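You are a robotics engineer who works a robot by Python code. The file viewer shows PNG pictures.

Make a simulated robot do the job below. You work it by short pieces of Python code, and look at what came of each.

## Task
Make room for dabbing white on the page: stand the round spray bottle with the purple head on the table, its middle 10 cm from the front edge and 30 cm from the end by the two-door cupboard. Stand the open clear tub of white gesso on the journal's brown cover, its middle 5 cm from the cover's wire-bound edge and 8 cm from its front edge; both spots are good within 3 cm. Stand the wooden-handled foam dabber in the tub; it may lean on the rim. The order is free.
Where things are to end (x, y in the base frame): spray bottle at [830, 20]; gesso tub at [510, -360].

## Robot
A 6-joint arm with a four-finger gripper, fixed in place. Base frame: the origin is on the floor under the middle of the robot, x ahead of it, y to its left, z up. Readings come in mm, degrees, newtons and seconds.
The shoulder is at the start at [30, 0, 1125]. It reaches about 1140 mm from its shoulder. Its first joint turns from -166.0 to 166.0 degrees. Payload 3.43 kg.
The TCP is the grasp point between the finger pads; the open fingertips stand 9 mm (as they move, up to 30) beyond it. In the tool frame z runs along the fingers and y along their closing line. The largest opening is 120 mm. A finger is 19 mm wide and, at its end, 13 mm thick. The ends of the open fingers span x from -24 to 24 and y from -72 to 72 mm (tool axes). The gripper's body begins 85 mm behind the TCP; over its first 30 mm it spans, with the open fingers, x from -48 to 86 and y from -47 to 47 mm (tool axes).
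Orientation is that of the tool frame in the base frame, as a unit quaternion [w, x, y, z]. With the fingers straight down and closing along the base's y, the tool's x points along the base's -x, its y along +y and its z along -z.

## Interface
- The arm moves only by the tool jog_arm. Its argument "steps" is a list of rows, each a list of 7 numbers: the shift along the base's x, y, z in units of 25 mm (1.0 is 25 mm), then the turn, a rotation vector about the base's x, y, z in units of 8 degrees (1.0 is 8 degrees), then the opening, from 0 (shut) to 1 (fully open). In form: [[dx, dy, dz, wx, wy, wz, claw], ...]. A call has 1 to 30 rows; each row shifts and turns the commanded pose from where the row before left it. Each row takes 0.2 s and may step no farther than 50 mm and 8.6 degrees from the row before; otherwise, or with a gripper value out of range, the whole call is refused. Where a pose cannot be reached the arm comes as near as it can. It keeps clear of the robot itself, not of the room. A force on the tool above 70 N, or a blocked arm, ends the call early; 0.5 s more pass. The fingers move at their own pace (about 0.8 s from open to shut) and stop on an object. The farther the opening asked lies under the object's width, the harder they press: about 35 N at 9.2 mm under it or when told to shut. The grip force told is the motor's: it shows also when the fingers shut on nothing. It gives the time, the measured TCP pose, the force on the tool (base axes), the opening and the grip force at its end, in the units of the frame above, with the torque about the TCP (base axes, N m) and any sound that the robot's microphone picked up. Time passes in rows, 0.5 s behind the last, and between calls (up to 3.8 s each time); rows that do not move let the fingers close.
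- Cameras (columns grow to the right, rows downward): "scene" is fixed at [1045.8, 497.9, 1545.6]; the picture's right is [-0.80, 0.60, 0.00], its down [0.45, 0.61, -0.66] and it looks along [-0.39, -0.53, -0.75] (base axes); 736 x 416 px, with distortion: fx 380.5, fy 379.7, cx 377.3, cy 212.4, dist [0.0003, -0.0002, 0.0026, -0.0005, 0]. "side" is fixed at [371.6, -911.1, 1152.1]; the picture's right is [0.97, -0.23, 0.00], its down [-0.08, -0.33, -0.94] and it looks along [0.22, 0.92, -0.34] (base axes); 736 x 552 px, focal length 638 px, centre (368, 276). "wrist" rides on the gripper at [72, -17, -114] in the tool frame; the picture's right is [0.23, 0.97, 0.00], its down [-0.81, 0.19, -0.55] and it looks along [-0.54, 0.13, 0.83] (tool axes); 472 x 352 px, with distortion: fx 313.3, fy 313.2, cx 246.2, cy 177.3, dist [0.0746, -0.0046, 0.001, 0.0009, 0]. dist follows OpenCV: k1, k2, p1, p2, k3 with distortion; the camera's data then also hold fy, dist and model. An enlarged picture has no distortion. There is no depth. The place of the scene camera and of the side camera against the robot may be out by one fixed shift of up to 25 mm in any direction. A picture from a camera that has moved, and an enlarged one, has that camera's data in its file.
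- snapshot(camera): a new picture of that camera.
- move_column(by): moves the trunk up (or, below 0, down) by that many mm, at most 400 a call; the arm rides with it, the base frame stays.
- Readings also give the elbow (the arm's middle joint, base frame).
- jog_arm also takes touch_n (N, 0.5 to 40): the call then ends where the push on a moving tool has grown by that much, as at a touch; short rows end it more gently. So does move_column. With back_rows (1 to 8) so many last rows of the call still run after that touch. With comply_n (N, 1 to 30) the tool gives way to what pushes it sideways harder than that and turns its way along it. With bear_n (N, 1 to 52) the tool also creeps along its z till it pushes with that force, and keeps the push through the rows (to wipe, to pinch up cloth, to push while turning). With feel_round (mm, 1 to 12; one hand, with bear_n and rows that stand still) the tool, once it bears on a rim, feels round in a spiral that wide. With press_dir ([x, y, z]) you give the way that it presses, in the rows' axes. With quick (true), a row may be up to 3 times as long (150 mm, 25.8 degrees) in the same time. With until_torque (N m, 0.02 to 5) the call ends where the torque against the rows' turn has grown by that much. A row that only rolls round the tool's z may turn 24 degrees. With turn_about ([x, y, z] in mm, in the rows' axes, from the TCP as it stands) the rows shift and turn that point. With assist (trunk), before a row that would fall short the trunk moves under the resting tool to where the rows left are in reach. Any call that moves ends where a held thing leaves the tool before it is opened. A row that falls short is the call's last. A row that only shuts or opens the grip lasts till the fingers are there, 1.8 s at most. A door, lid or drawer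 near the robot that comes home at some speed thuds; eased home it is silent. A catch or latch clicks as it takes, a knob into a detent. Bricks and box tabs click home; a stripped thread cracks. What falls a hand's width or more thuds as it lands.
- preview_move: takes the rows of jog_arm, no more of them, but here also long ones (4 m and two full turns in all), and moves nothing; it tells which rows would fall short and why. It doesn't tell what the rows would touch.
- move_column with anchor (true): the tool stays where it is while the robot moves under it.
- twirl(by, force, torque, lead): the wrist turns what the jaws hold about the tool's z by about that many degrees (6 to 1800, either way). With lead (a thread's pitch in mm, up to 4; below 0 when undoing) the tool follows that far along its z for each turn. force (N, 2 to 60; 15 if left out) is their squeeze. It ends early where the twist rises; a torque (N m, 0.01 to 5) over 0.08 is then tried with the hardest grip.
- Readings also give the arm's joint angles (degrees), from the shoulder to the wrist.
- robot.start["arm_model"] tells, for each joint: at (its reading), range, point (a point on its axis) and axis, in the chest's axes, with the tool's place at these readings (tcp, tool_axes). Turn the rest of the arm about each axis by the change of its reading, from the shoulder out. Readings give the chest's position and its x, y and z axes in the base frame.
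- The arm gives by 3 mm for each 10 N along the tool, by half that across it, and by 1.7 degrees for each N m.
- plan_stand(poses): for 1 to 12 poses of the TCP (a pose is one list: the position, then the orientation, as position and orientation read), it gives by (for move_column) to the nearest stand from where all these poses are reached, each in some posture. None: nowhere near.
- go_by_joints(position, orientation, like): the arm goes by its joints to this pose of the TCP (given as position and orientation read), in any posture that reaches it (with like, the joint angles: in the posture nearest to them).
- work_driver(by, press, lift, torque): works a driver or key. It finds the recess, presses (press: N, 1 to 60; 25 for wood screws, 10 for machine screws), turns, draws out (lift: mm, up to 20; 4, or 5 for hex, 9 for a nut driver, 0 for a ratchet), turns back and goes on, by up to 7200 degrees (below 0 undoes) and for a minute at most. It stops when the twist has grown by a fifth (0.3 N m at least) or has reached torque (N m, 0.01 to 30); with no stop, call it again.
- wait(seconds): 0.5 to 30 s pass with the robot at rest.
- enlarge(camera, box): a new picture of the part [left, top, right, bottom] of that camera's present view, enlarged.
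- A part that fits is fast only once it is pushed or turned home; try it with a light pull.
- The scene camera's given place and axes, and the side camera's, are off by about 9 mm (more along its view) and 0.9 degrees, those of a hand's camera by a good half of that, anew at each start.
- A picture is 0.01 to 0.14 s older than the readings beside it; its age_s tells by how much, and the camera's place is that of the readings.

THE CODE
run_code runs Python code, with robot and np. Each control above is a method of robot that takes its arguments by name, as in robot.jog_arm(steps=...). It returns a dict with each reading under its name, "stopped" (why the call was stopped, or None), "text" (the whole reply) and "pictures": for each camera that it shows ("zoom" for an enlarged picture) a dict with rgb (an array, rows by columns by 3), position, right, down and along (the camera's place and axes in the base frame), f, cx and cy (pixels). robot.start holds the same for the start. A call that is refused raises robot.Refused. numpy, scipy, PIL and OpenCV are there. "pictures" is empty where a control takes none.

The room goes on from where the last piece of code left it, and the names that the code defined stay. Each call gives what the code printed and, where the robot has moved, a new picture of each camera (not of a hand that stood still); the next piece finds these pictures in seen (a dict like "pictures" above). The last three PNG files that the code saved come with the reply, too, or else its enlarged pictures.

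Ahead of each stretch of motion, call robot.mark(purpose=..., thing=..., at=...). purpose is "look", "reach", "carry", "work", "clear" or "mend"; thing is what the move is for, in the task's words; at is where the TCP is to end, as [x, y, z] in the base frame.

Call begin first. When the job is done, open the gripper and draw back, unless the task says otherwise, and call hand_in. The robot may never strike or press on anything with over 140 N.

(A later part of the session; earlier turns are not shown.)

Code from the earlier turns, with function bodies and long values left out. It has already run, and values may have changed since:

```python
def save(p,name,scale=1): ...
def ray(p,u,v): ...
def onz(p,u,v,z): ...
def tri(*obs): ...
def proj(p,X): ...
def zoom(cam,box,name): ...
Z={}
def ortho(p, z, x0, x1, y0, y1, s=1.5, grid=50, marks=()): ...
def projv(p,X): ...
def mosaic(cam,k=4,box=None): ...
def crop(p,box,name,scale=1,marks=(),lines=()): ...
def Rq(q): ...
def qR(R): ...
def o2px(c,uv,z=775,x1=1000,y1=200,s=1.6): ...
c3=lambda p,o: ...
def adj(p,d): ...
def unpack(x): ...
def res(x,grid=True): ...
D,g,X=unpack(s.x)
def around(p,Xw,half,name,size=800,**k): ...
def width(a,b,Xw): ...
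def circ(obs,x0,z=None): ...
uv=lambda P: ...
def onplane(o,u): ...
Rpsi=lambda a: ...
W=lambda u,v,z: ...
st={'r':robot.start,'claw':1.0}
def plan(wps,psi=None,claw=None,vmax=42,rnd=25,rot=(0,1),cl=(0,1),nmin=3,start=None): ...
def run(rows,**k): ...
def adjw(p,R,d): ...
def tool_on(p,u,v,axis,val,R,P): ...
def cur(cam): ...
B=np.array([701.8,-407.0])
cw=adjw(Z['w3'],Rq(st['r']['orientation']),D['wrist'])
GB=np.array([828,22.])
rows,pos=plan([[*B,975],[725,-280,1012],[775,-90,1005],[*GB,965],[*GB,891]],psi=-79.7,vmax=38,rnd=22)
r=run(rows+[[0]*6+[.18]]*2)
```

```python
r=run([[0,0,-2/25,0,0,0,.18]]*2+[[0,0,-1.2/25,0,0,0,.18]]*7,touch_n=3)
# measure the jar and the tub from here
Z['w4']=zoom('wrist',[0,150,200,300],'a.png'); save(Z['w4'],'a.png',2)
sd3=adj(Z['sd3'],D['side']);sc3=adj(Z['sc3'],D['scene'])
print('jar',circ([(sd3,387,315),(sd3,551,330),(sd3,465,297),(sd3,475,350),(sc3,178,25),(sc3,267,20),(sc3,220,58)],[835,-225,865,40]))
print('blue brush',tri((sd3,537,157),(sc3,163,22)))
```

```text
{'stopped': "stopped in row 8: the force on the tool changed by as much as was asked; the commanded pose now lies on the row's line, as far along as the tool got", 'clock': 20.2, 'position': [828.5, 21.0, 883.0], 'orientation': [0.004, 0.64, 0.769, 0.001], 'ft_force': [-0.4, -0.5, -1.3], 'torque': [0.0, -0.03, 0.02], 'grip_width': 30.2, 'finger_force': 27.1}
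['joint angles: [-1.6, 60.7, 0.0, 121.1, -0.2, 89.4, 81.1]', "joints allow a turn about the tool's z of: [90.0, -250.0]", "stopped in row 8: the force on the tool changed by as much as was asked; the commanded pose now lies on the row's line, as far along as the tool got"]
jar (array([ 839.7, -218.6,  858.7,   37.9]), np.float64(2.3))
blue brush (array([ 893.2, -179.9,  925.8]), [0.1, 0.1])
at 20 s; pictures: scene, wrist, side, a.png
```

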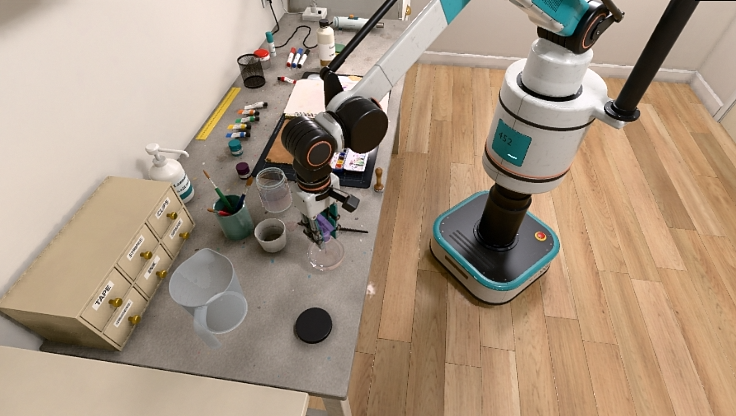

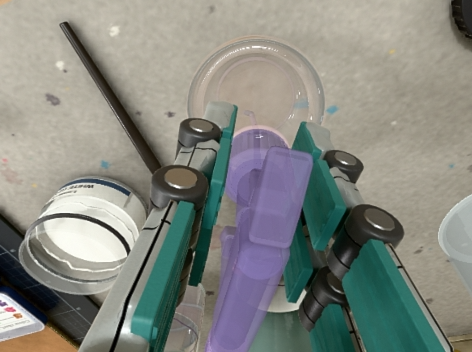

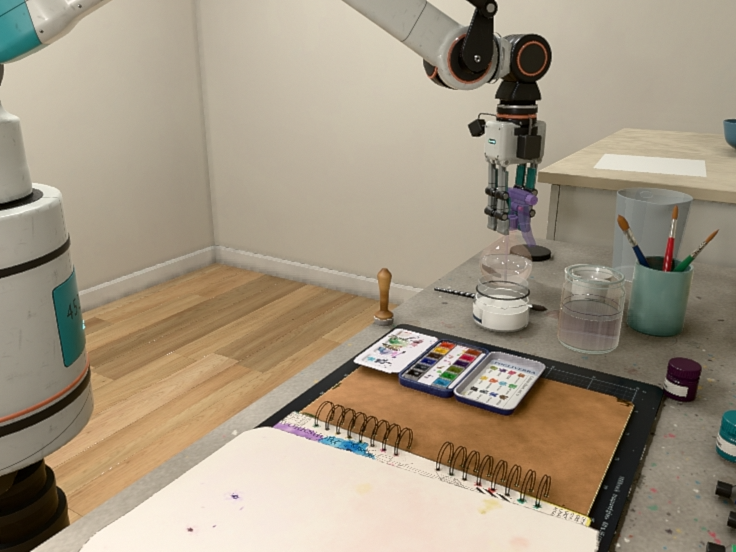

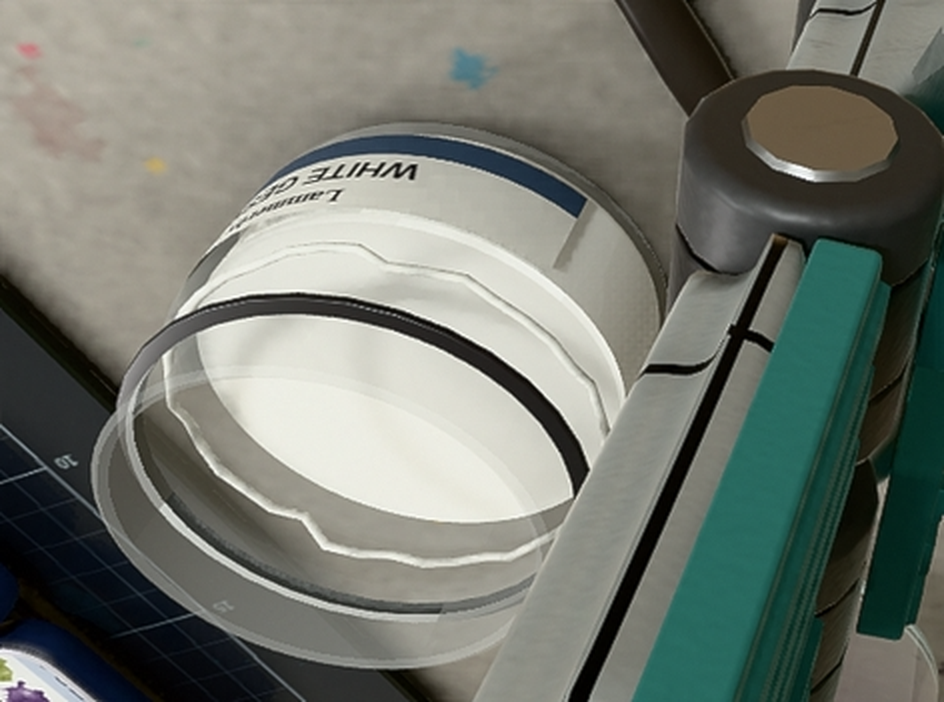

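```python
cw=adjw(Z['w4'],Rq(st['r']['orientation']),D['wrist'])
print('tub rim',circ([(cw,u/2,v/2) for u,v in [(91,470),(130,560),(250,640),(400,668),(260,363),(150,385),(450,420),(545,510)]],[749,-135,824.5,36],824.5))
TB=np.array([749.3,-135.3])
p=np.array(st['r']['position'])
robot.mark(purpose='clear',thing='round spray bottle with the purple head',at=[828.5,21,975])
rows=[[0]*6+[.32],[0]*6+[.48]]
st['claw']=.48
rr,pos=plan([[p[0],p[1],975]],claw=.62,vmax=32)
r=run(rows+rr)
robot.mark(purpose='reach',thing='open clear tub of white gesso',at=[*TB,805])
rows,pos=plan([[770,-75,985],[*TB,930],[*TB,858]],psi=-86,claw=.88,rot=(0,.7),cl=(0,.6),vmax=38,rnd=18)
r=run(rows)
Z['w5']=zoom('wrist',[110,40,410,265],'a.png'); save(Z['w5'],'a.png',2)
```

```text
tub rim (array([ 747.4, -134.7,  824.5,   36. ]), np.float64(0.5))
{'stopped': None, 'clock': 22.7, 'position': [826.8, 22.4, 974.0], 'orientation': [0.002, 0.64, 0.769, 0.002], 'ft_force': [0.7, 0.3, -0.1], 'torque': [-0.01, -0.02, 0.04], 'grip_width': 74.2, 'finger_force': 0.1}
['joint angles: [-1.6, 54.1, 0.0, 112.6, 0.0, 89.4, 81.1]', "joints allow a turn about the tool's z of: [90.0, -250.0]"]
{'stopped': None, 'clock': 25.5, 'position': [750.4, -134.2, 859.1], 'orientation': [0.001, 0.684, 0.729, -0.001], 'ft_force': [-0.2, 0.0, 0.3], 'torque': [0.03, -0.03, 0.01], 'grip_width': 106.7, 'finger_force': 0.1}
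['joint angles: [10.6, 55.4, 0.0, 131.8, -0.1, 89.9, 75.6]', "joints allow a turn about the tool's z of: [90.0, -240.0]"]
at 26 s; pictures: scene, wrist, side, a.png
```

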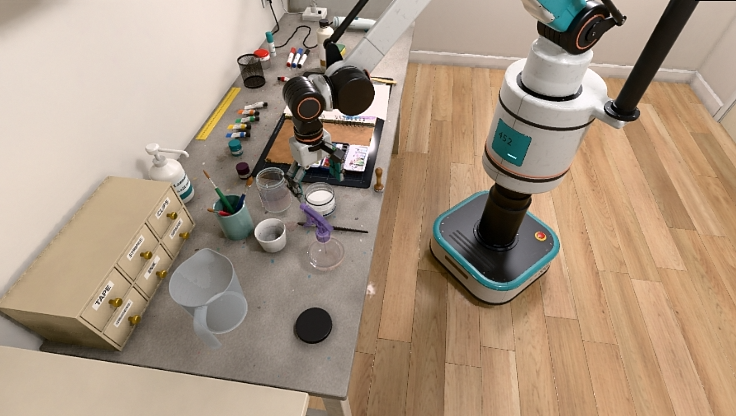

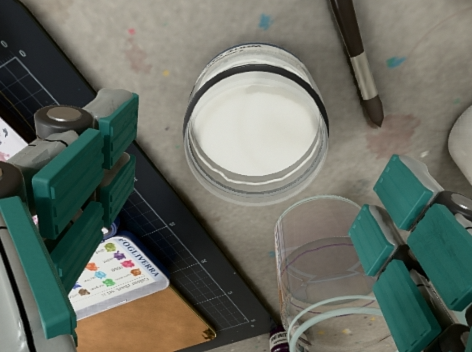

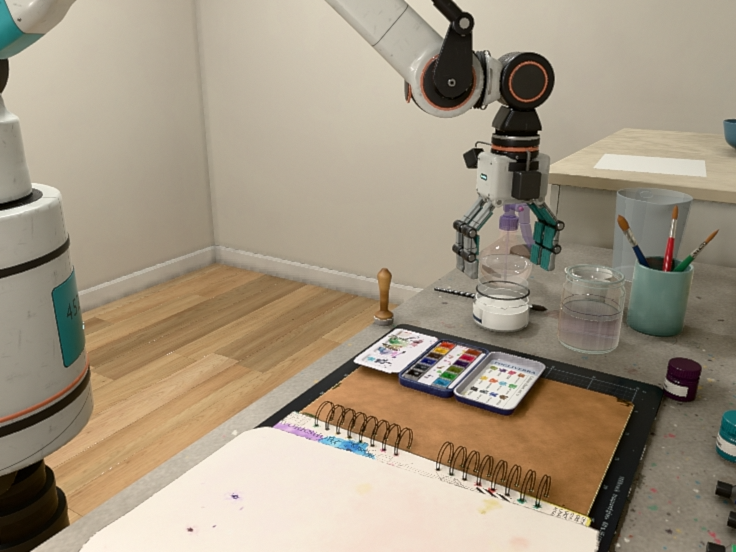

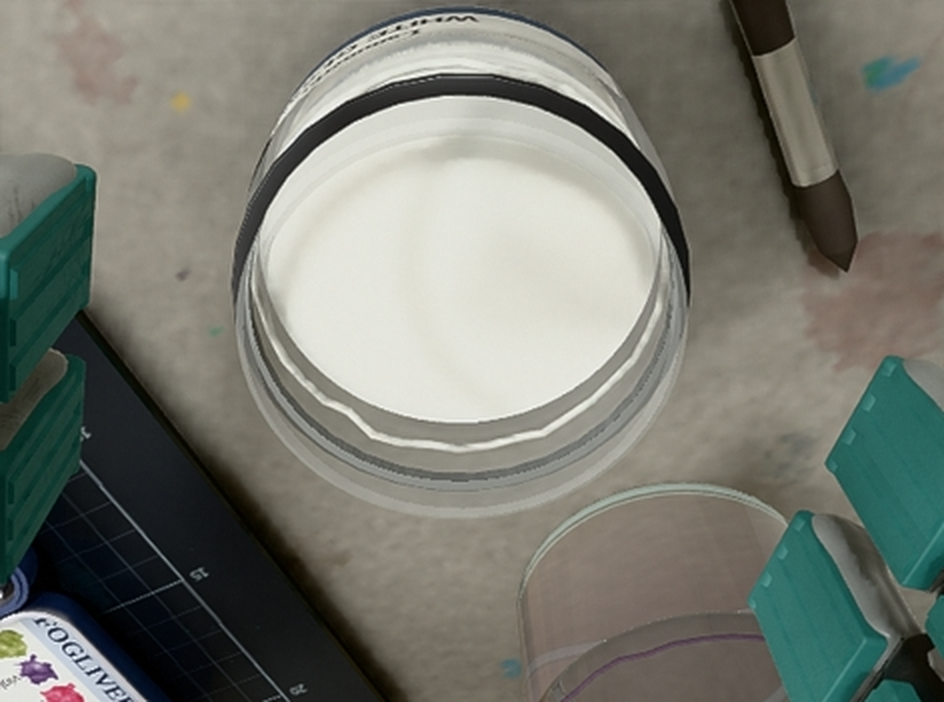

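```python
cw=adjw(Z['w5'],Rq(st['r']['orientation']),D['wrist'])
c,e=circ([(cw,u/2,v/2) for u,v in [(236,310),(688,310),(462,518),(300,457),(620,458),(460,131),(300,192),(625,195)]],[749,-135,824.5,36],824.5);print(c,e)
assert np.linalg.norm(c[:2]-TB)<5
TB=(TB+c[:2])/2
rows,pos=plan([[*TB,805]],psi=-86,claw=.8,vmax=18)
rows+=[[0]*6+[.71],[0]*6+[.61],[0]*6+[.61]]
r=run(rows)
Z['sd5']=zoom('side',[420,220,600,355],'a.png')
```

```text
[ 750.3 -137.1  824.4   35.4] 0.9
{'stopped': None, 'clock': 27.7, 'position': [750.6, -137.0, 804.7], 'orientation': [-0.003, 0.68, 0.733, -0.003], 'ft_force': [0.7, -0.5, 1.0], 'torque': [0.03, -0.02, -0.01], 'grip_width': 77.3, 'finger_force': 16.0}
['mean force: [0.37, -0.28, 0.84]', 'joint angles: [10.8, 60.8, 0.0, 136.0, -0.1, 90.1, 74.9]', "joints allow a turn about the tool's z of: [90.0, -240.0]"]
at 28 s; pictures: scene, wrist, side, a.png
```

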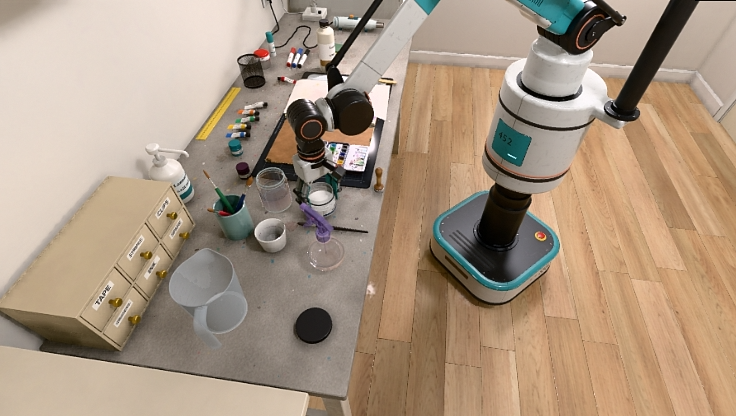

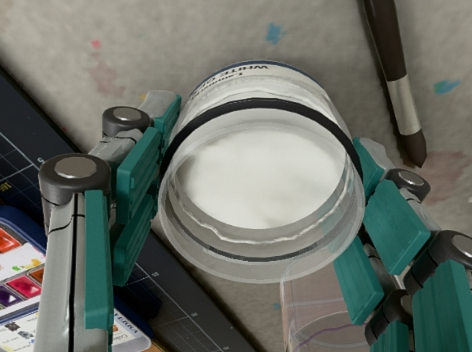

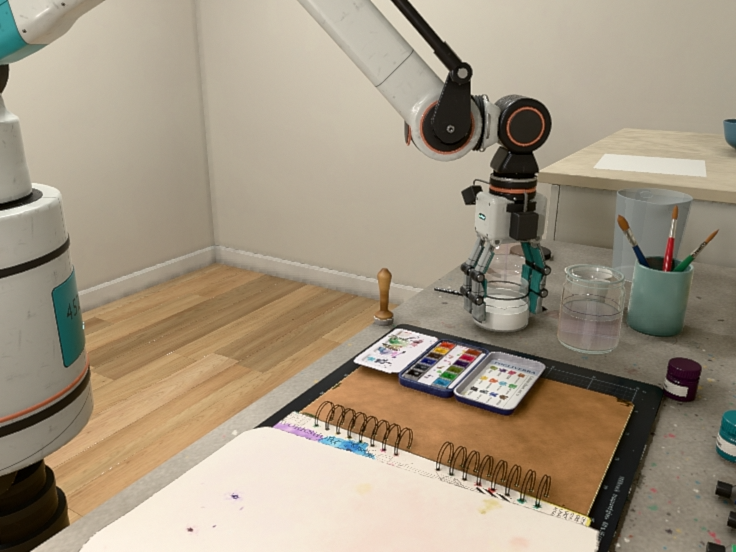

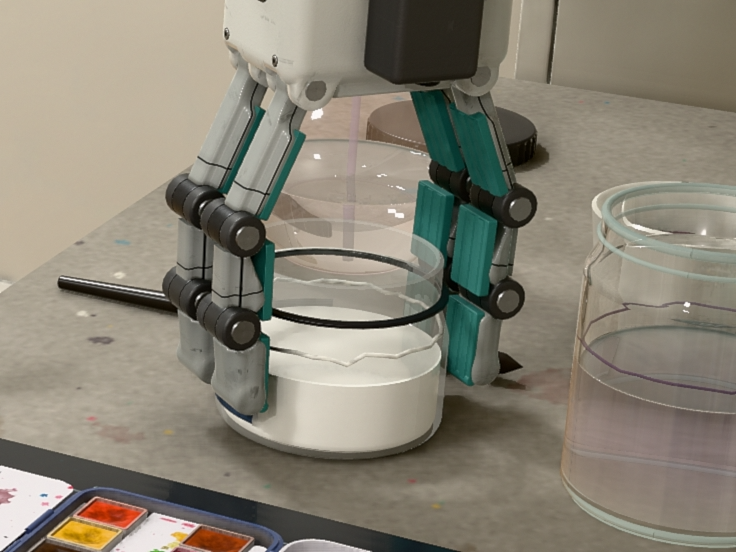

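```python
robot.mark(purpose='carry',thing='open clear tub of white gesso',at=W(82,55,815).round(1).tolist())
p=np.array(st['r']['position'])
rows,pos=plan([[p[0],p[1],872],[640,-240,890],W(82,55,885),W(82,55,850)],psi=-135,rot=(.2,.85),vmax=28,rnd=15)
print(len(rows))
r=run(rows+[[0]*6+[.61]]*2)
Z['w6']=mosaic('wrist',3); save(Z['w6'],'a.png')
Z['sd6']=zoom('side',[290,270,530,450],'b.png')
```

```text
19
{'stopped': None, 'clock': 32.1, 'position': [523.0, -350.3, 848.0], 'orientation': [0.003, 0.923, 0.384, -0.001], 'ft_force': [0.0, 0.1, -1.9], 'torque': [0.0, -0.01, 0.05], 'grip_width': 77.3, 'finger_force': 16.5}
['mean force: [-0.12, -0.24, -1.48]', 'joint angles: [35.3, 44.9, 0.0, 147.6, -0.1, 89.7, 99.5]', "joints allow a turn about the tool's z of: [70.0, -270.0]"]
at 32 s; pictures: scene, wrist, side, a.png, b.png
```

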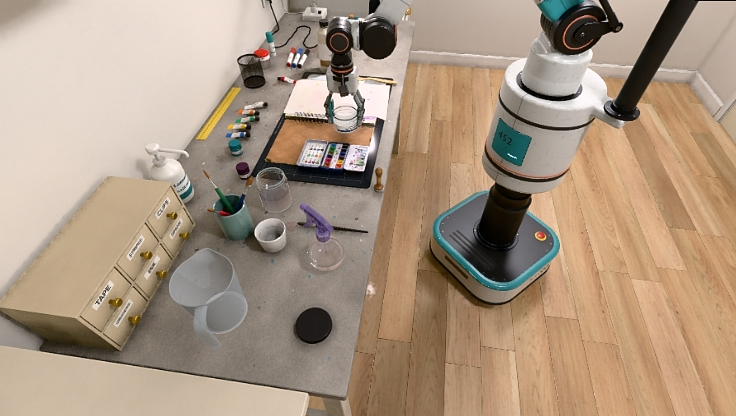

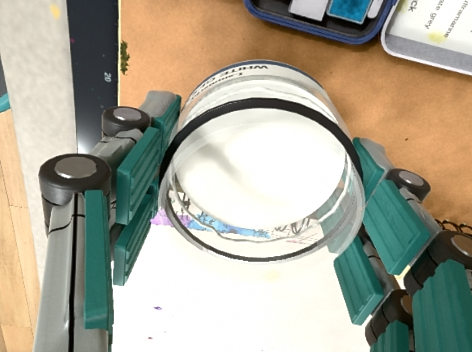

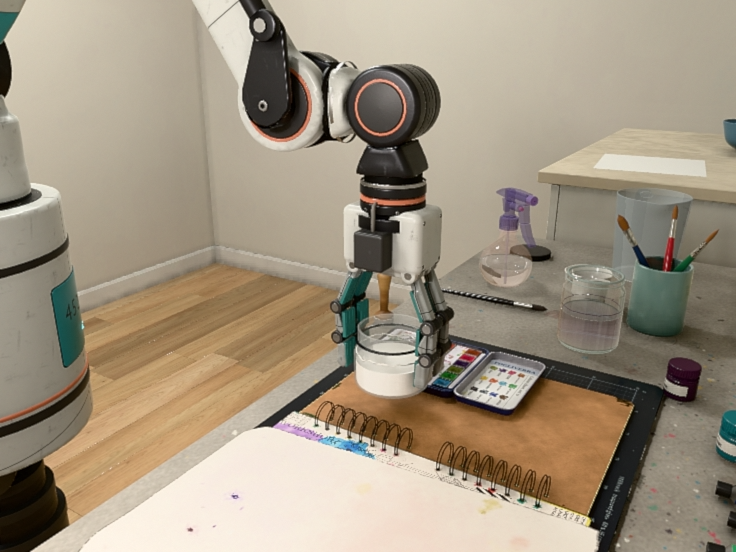

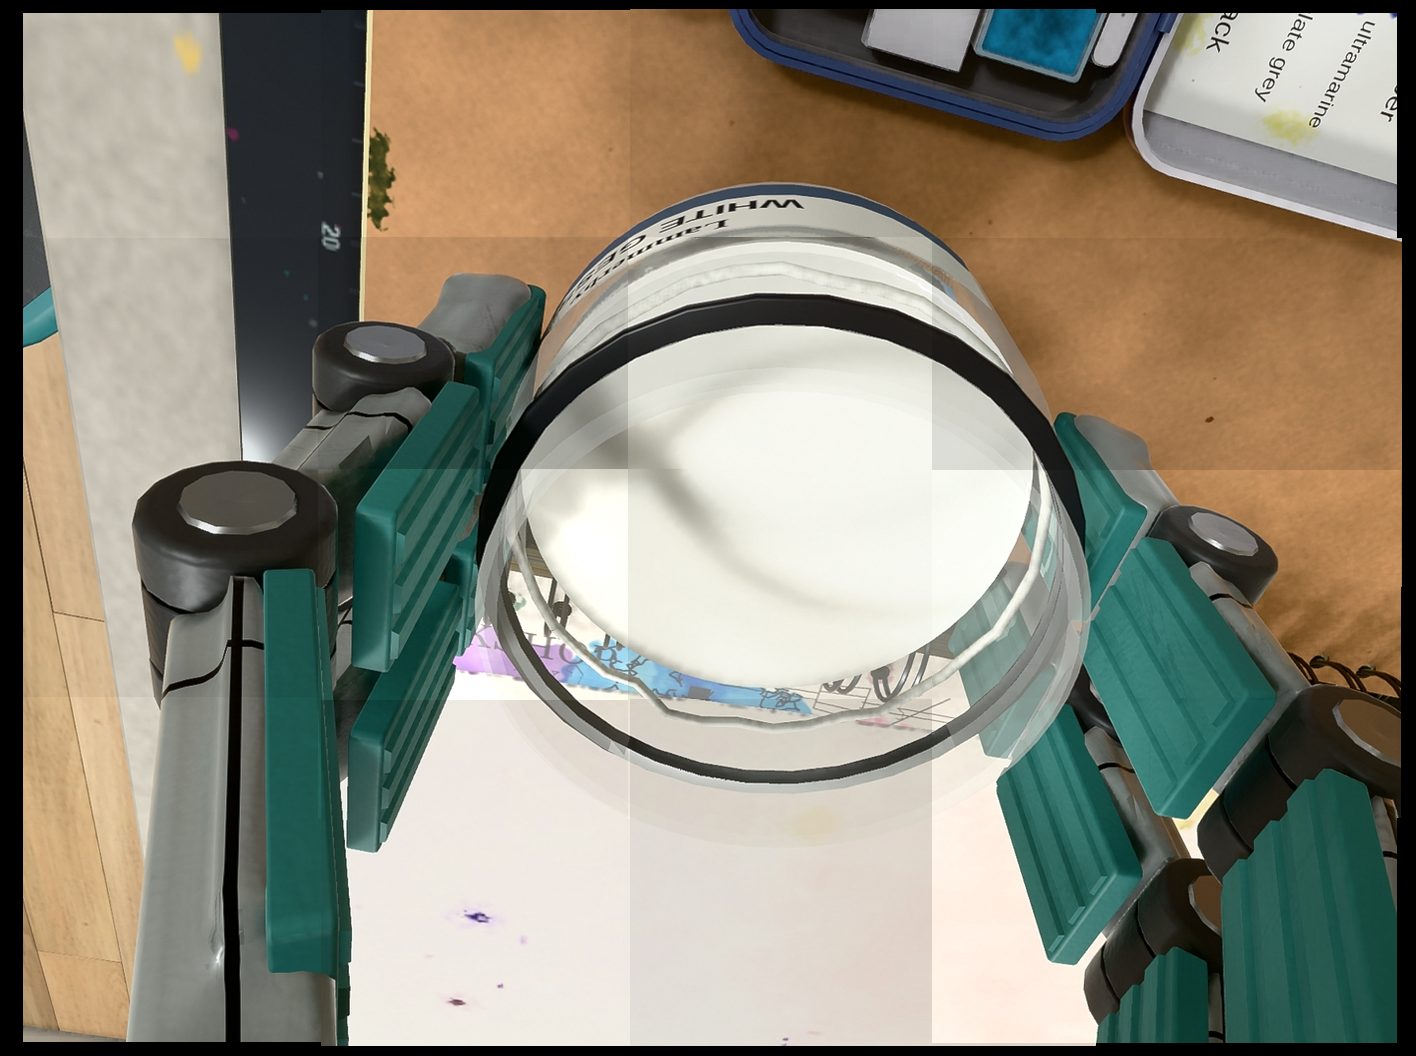

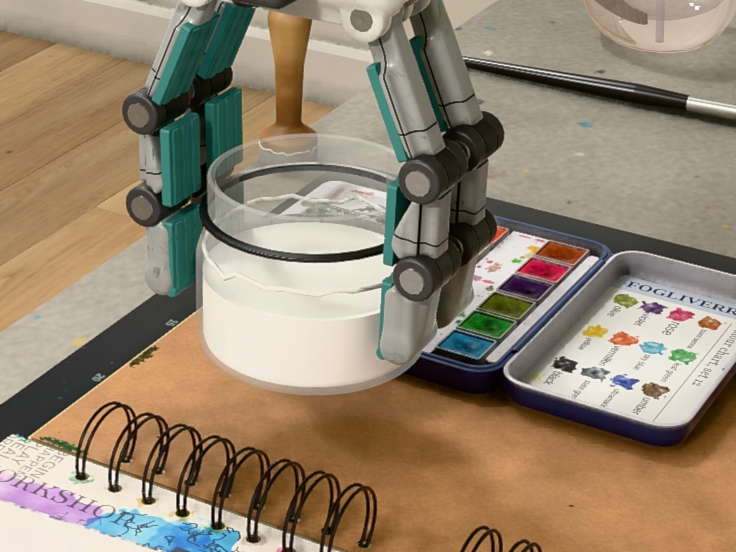

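```python
cw=adjw(Z['w6'],Rq(st['r']['orientation']),D['wrist']);sd6=adj(Z['sd6'],D['side'])
print('tcp',uv(st['r']['position']),'tin',uv(onz(cw,900,105,782)),uv(onz(cw,790,72,782)))
c,e=circ([(cw,*p) for p in [(780,308),(560,405),(1000,385),(780,777),(580,712),(990,705)]],[523,-350,855,37],855.3);print(uv([*c[:2],855]),c,e)
c,e=circ([(sd6,*p) for p in [(203,208),(320,259),(300,167),(230,241),(380,250),(380,176),(240,176)]],[523,-350,855,37],855.3);print(uv([*c[:2],855]),c,e)
print('hole8 side',uv(onz(sd6,365,544,771.3)))
```

```text
tcp [ 84.3  52.4 848. ] tin [ 93.1 105.  782. ] [ 73.7 105.4 782. ]
[ 84.2  54.7 855. ] [ 524.5 -348.6  850.9   37.4] 0.2
[ 79.9  59.6 855. ] [ 525.  -342.1  855.    36.9] 1.1
hole8 side [131.3   5.8 771.3]
at 32 s; pictures: none, as the robot has not moved
```

```python
d=W(82.5,53.6,0)[:2]-np.array(st['r']['position'][:2])
rows=[[d[0]/50,d[1]/50,-4/25,0,0,0,.61]]*2+[[0,0,-5/25,0,0,0,.61]]*3+[[0,0,-3/25,0,0,0,.61]]*2+[[0,0,-1.3/25,0,0,0,.61]]*8
r=run(rows,touch_n=3)
Z['sd7']=zoom('side',[300,320,500,470],'a.png')
Z['sc7']=zoom('scene',[305,105,395,156],'b.png')
```

```text
{'stopped': "stopped in row 14: the force on the tool changed by as much as was asked; the commanded pose now lies on the row's line, as far along as the tool got", 'clock': 35.3, 'position': [521.8, -347.1, 814.5], 'orientation': [0.003, 0.923, 0.384, -0.001], 'ft_force': [0.6, 0.8, -0.9], 'torque': [-0.02, 0.01, 0.03], 'grip_width': 77.3, 'finger_force': 16.3}
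['joint angles: [35.1, 49.0, 0.0, 151.3, -0.1, 89.7, 99.7]', "joints allow a turn about the tool's z of: [70.0, -270.0]", "stopped in row 14: the force on the tool changed by as much as was asked; the commanded pose now lies on the row's line, as far along as the tool got"]
at 35 s; pictures: scene, wrist, side, a.png, b.png
```

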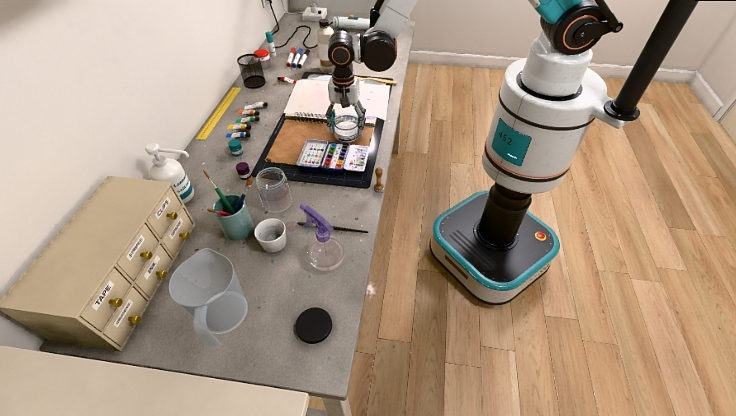

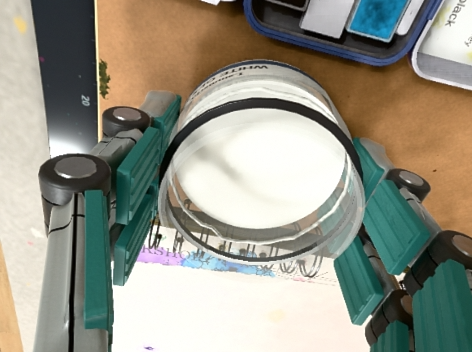

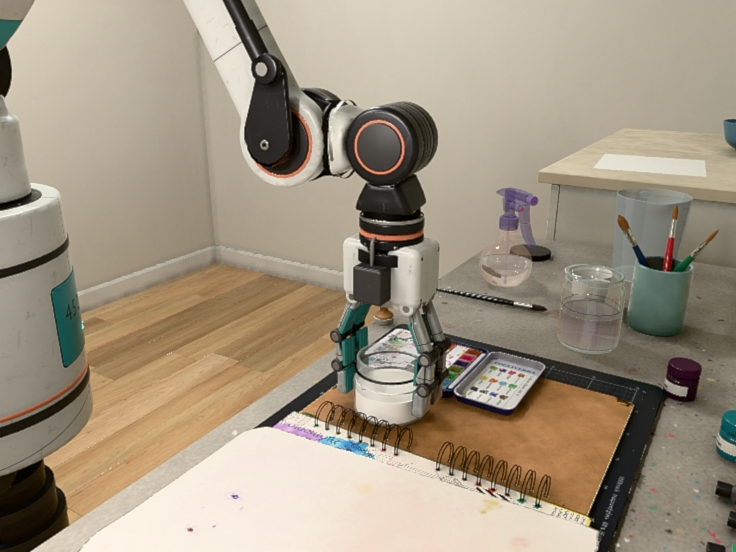

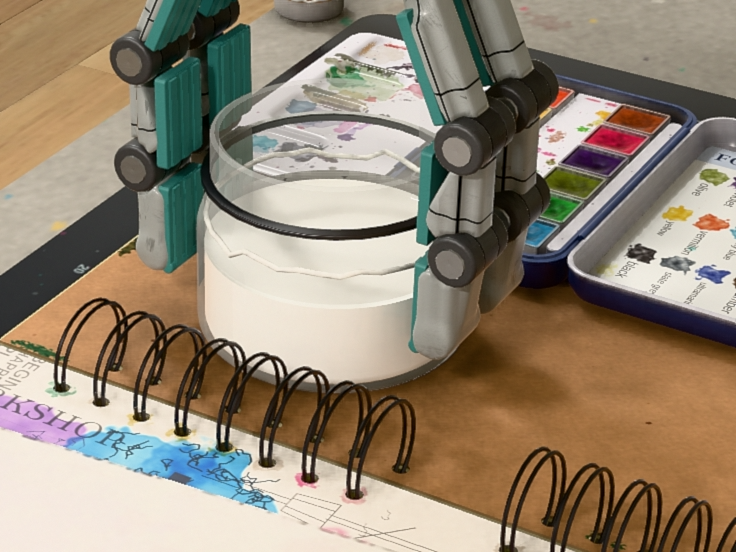

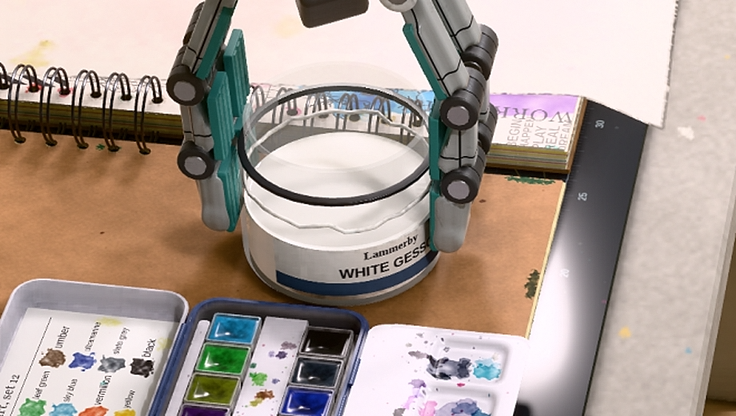

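```python
DB=np.array([582.5,-96.7])
p=np.array(st['r']['position'])
robot.mark(purpose='clear',thing='open clear tub of white gesso',at=[p[0],p[1],875])
rows=[[0]*6+[.72],[0]*6+[.83]]
st['claw']=.83
rr,pos=plan([[p[0],p[1],875]],claw=.85,vmax=28)
r=run(rows+rr)
robot.mark(purpose='reach',thing='wooden-handled foam dabber',at=[*DB,853])
rows,pos=plan([[535,-300,908],[*DB,915],[*DB,882]],psi=-115,claw=.45,rot=(.1,.8),cl=(.2,.8),vmax=40,rnd=16)
r=run(rows)
Z['w8']=zoom('wrist',[150,50,370,215],'a.png'); save(Z['w8'],'a.png',2)
Z['sd8']=zoom('side',[290,200,490,440],'b.png')
Z['sc8']=zoom('scene',[310,100,420,200],'c.png')
```

```text
{'stopped': None, 'clock': 37.4, 'position': [523.3, -347.3, 876.4], 'orientation': [0.002, 0.925, 0.381, 0.001], 'ft_force': [0.0, 0.9, 0.4], 'torque': [0.0, -0.01, 0.02], 'grip_width': 102.4, 'finger_force': 0.1}
['joint angles: [35.2, 41.6, 0.0, 144.8, -0.1, 89.6, 100.0]', "joints allow a turn about the tool's z of: [70.0, -270.0]"]
{'stopped': None, 'clock': 39.8, 'position': [581.5, -95.2, 881.7], 'orientation': [0.001, 0.843, 0.538, -0.003], 'ft_force': [0.7, -0.4, 0.1], 'torque': [0.01, -0.01, 0.02], 'grip_width': 54.4, 'finger_force': 0.0}
['joint angles: [9.7, 37.7, 0.0, 148.4, -0.3, 89.8, 105.0]', "joints allow a turn about the tool's z of: [60.0, -270.0]"]
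at 40 s; pictures: scene, wrist, side, a.png, b.png, c.png
```

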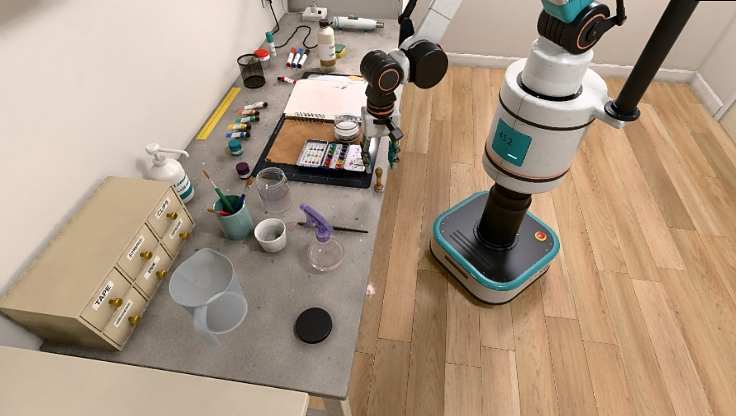

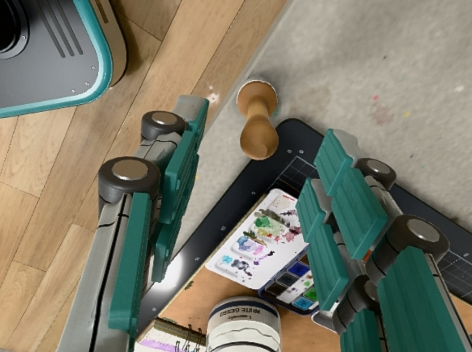

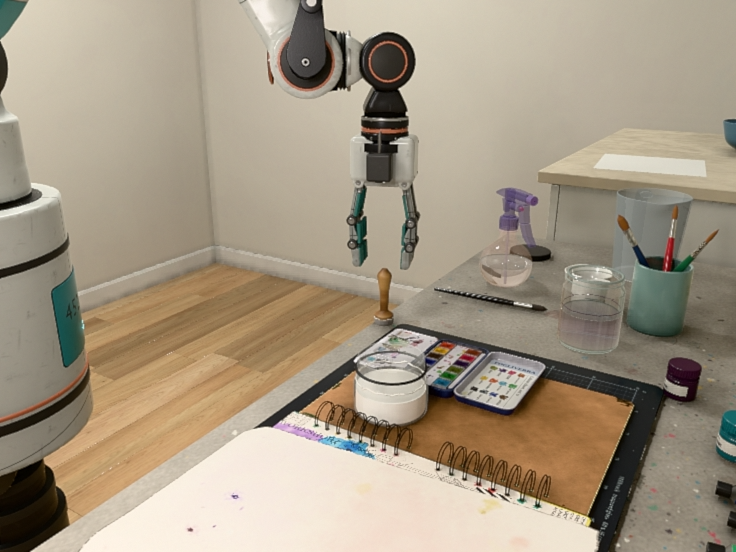

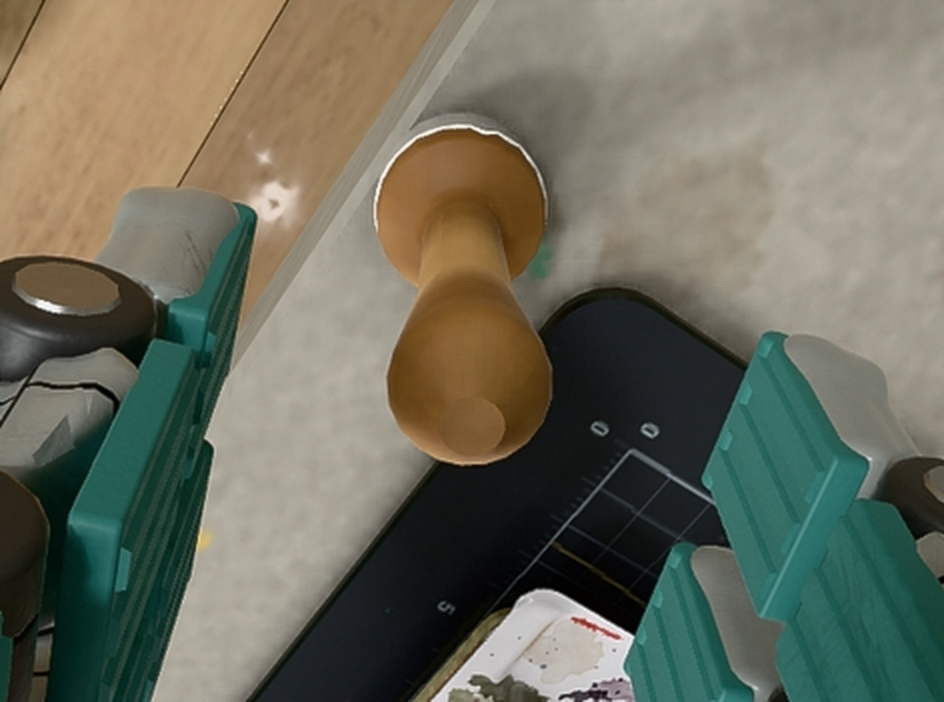

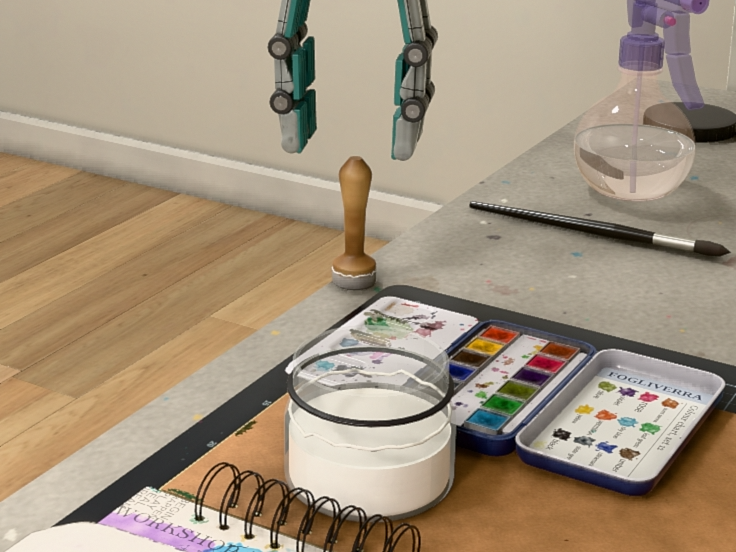

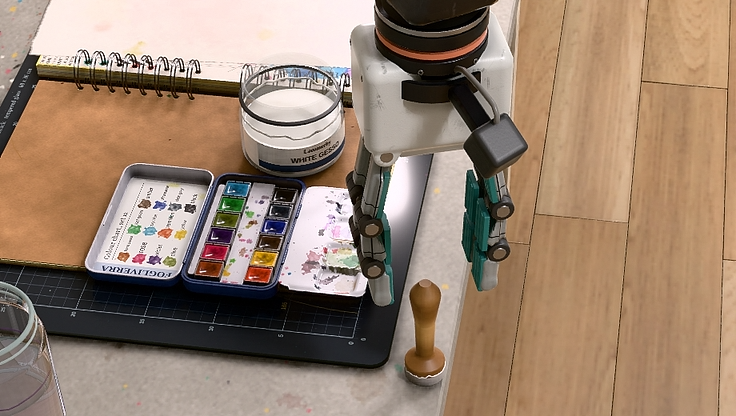

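```python
Rn=Rq(st['r']['orientation']);Pn=np.array(st['r']['position'])
cw=adjw(Z['w8'],Rn,D['wrist']);sd8=adj(Z['sd8'],D['side']);sc8=adj(Z['sc8'],D['scene'])
print('top',onz(cw,471/2,426/2,844.6).round(1),'bulb',onz(cw,469/2,381/2,834).round(1),'foot',onz(cw,461/2,208/2,772).round(1),'g0',onz(cw,631/2,451/2,766.3).round(1),X['g0'].round(1))
print('pads',tool_on(cw,256/2,208/2,0,23.8,Rn,Pn),tool_on(cw,763/2,333/2,0,23.8,Rn,Pn),tool_on(cw,702/2,481/2,1,27.2,Rn,Pn),tool_on(cw,672/2,545/2,1,27.2,Rn,Pn))
c,e=circ([(sd8,*p) for p in [(289,381),(452,391),(370,423),(368,350),(310,408),(430,414)]]+[(sc8,*p) for p in [(241,97),(339,94),(290,125),(290,66)]],[523,-347,822,37]);print(c,e,uv(c[:3]))
```

```text
top [581.8 -96.8 844.6] bulb [581.9 -96.1 834. ] foot [582.  -95.8 772. ] g0 [ 604.9 -150.   766.3] [ 606.  -150.5  766.3]
pads [ 23.8 -28.1  24.6] [23.8 25.2 23.5] [ 2.9 27.2 28.6] [-6.8 27.2 29.5]
[ 524.6 -343.5  822.2   36.8] 1.5 [ 80.6  58.4 822.2]
at 40 s; pictures: none, as the robot has not moved
```

```python
DB=np.array([582.3,-96.6])
rows,pos=plan([[*DB,853]],psi=-115,claw=.28,vmax=12)
rows+=[[0]*6+[.22],[0]*6+[.17],[0]*6+[.115],[0]*6+[.115]]
r=run(rows)
Z['w9']=zoom('wrist',[150,50,370,215],'a.png'); save(Z['w9'],'a.png',2)
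Z['sd9']=zoom('side',[320,235,450,335],'b.png')
```

```text
{'stopped': None, 'clock': 42.2, 'position': [582.3, -96.2, 852.7], 'orientation': [-0.001, 0.843, 0.538, 0.004], 'ft_force': [1.0, 0.0, 1.3], 'torque': [0.01, -0.03, 0.0], 'grip_width': 18.5, 'finger_force': 13.5}
['mean force: [0.35, 0.14, 0.8]', 'joint angles: [10.2, 41.4, 0.0, 151.9, 0.6, 89.6, 104.6]', "joints allow a turn about the tool's z of: [60.0, -270.0]"]
at 42 s; pictures: scene, wrist, side, a.png, b.png
```

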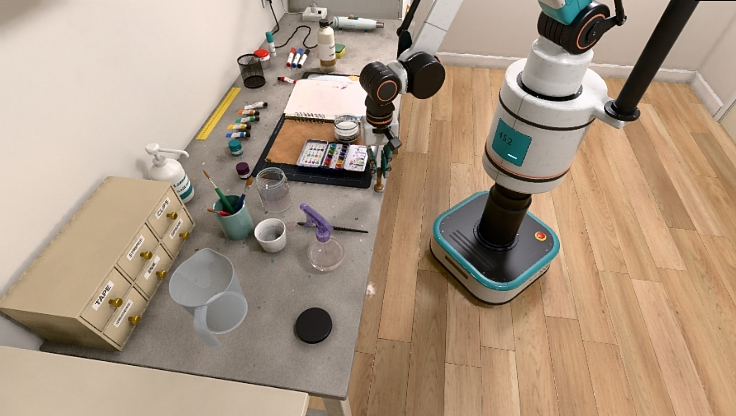

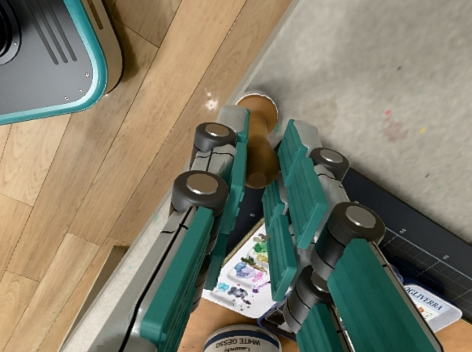

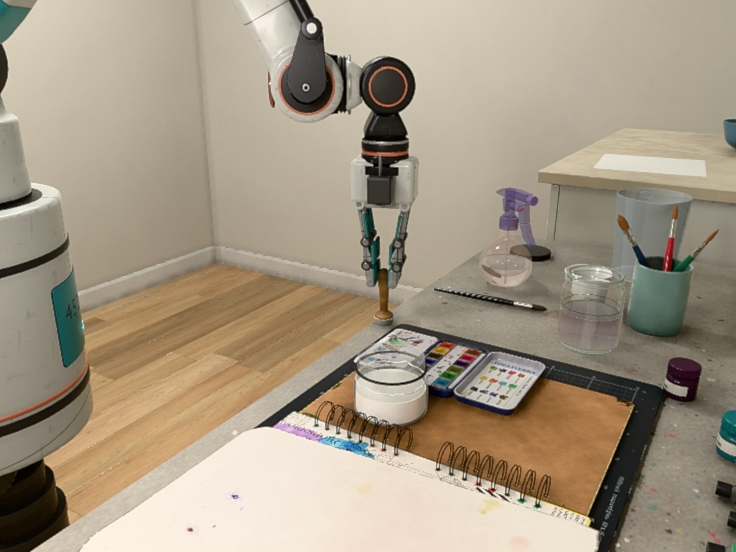

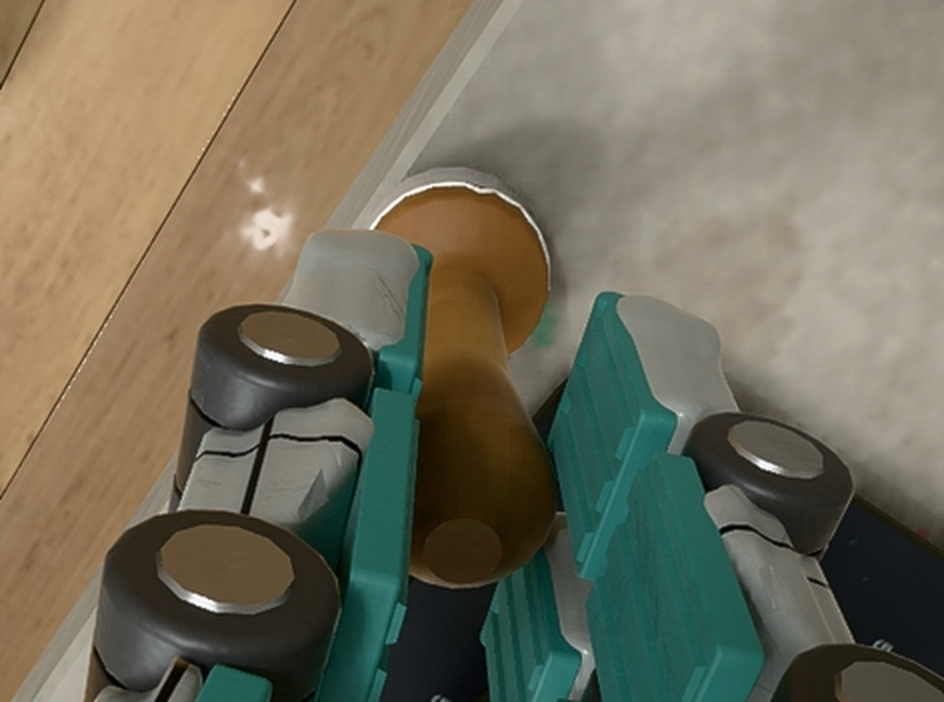

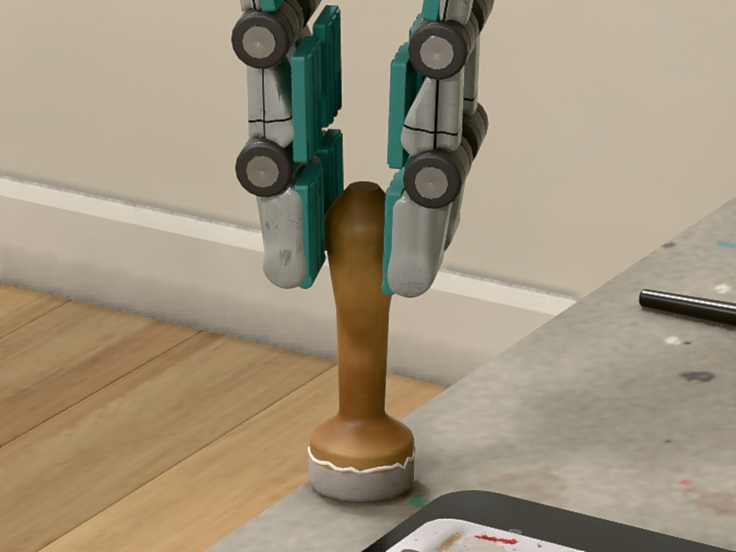

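```python
TG=np.array([523.5,-345.3])
robot.mark(purpose='carry',thing='wooden-handled foam dabber',at=[*TG,866])
p=np.array(st['r']['position'])
rows,pos=plan([[p[0],p[1],905],[560,-190,955],[*TG,965],[*TG,905]],psi=-130,rot=(.2,.8),vmax=36,rnd=14)
print(pos.round()[-7:])
r=run(rows)
Z['sd10']=zoom('side',[310,290,480,430],'a.png')
Z['w10']=zoom('wrist',[140,20,380,200],'b.png'); save(Z['w10'],'b.png',2)
```

```text
[[ 546. -249.  959.]
 [ 538. -282.  961.]
 [ 531. -314.  963.]
 [ 524. -343.  955.]
 [ 524. -345.  929.]
 [ 524. -345.  911.]
 [ 523. -345.  905.]]
{'stopped': None, 'clock': 45.4, 'position': [523.9, -345.7, 904.1], 'orientation': [0.0, 0.907, 0.422, -0.002], 'ft_force': [0.0, -0.1, -0.6], 'torque': [0.0, -0.03, 0.02], 'grip_width': 18.5, 'finger_force': 13.5}
['joint angles: [35.1, 38.7, 0.0, 141.3, -0.1, 89.9, 95.0]', "joints allow a turn about the tool's z of: [70.0, -260.0]"]
at 45 s; pictures: scene, wrist, side, a.png, b.png
```

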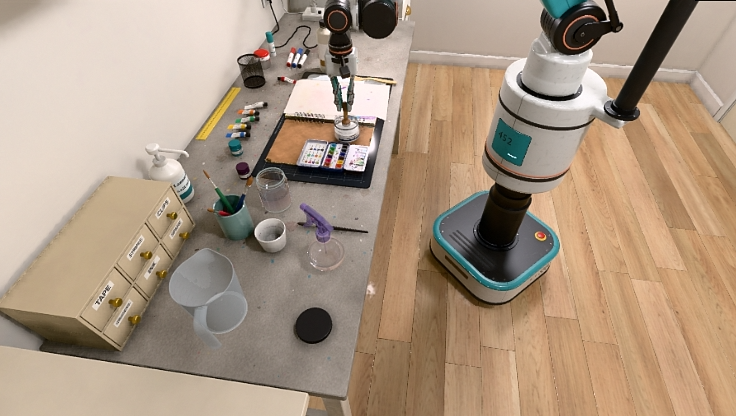

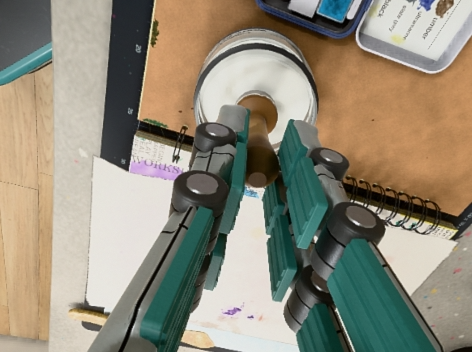

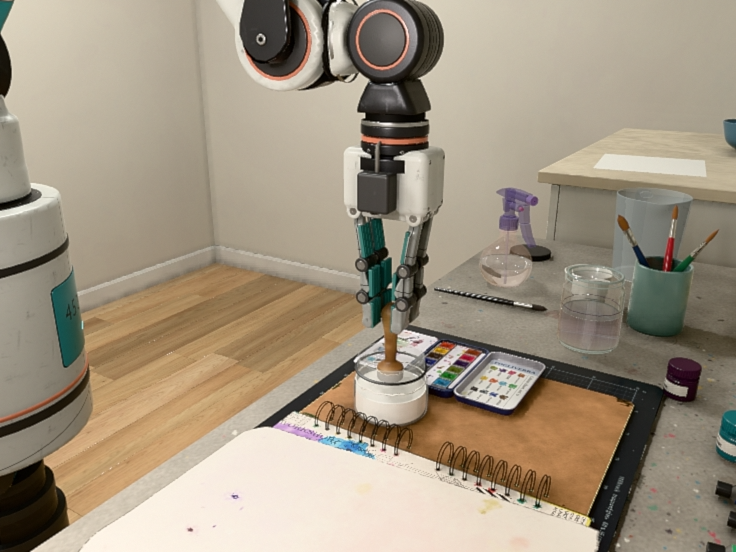

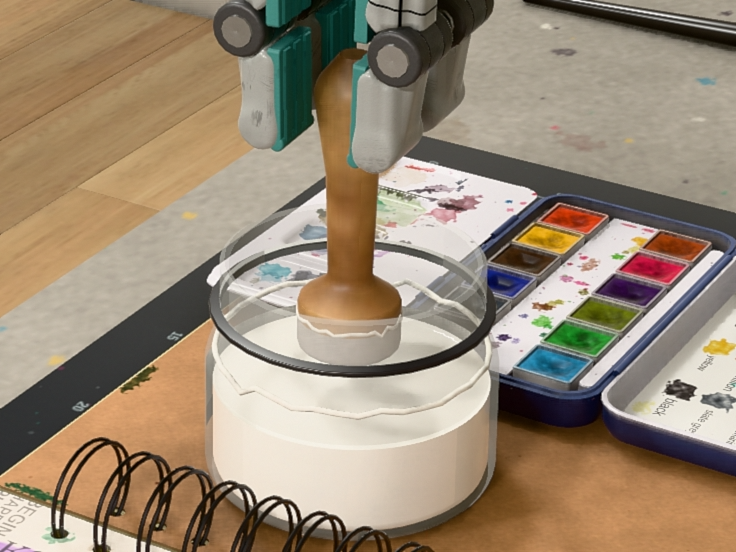

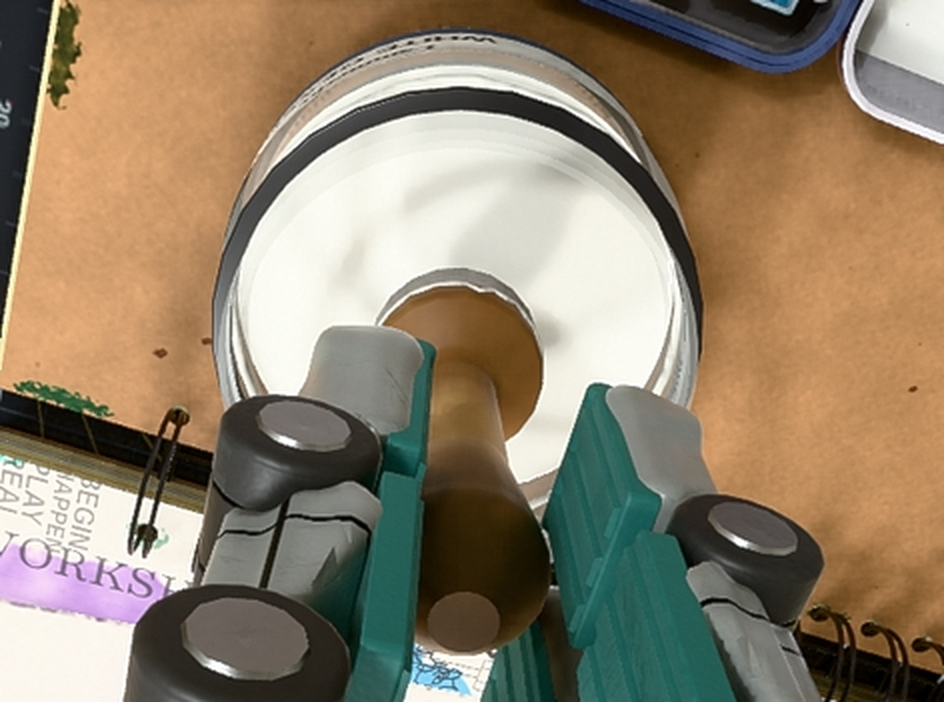

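```python
rows=[[0,0,-3/25,0,0,0,.115]]*11+[[0,0,-1.2/25,0,0,0,.115]]*8
r=run(rows,touch_n=2.2)
Z['sd11']=zoom('side',[310,300,480,440],'a.png')
Z['sc11']=zoom('scene',[305,95,395,156],'b.png')
```

```text
{'stopped': "stopped in row 17: the force on the tool changed by as much as was asked; the commanded pose now lies on the row's line, as far along as the tool got", 'clock': 49.3, 'position': [523.6, -346.1, 868.0], 'orientation': [0.0, 0.907, 0.422, -0.001], 'ft_force': [0.1, 0.0, -0.4], 'torque': [-0.03, 0.0, -0.01], 'grip_width': 18.5, 'finger_force': 12.9}
['joint angles: [35.1, 42.8, 0.0, 145.6, -0.1, 89.9, 95.0]', "joints allow a turn about the tool's z of: [70.0, -260.0]", "stopped in row 17: the force on the tool changed by as much as was asked; the commanded pose now lies on the row's line, as far along as the tool got"]
at 49 s; pictures: scene, wrist, side, a.png, b.png
```

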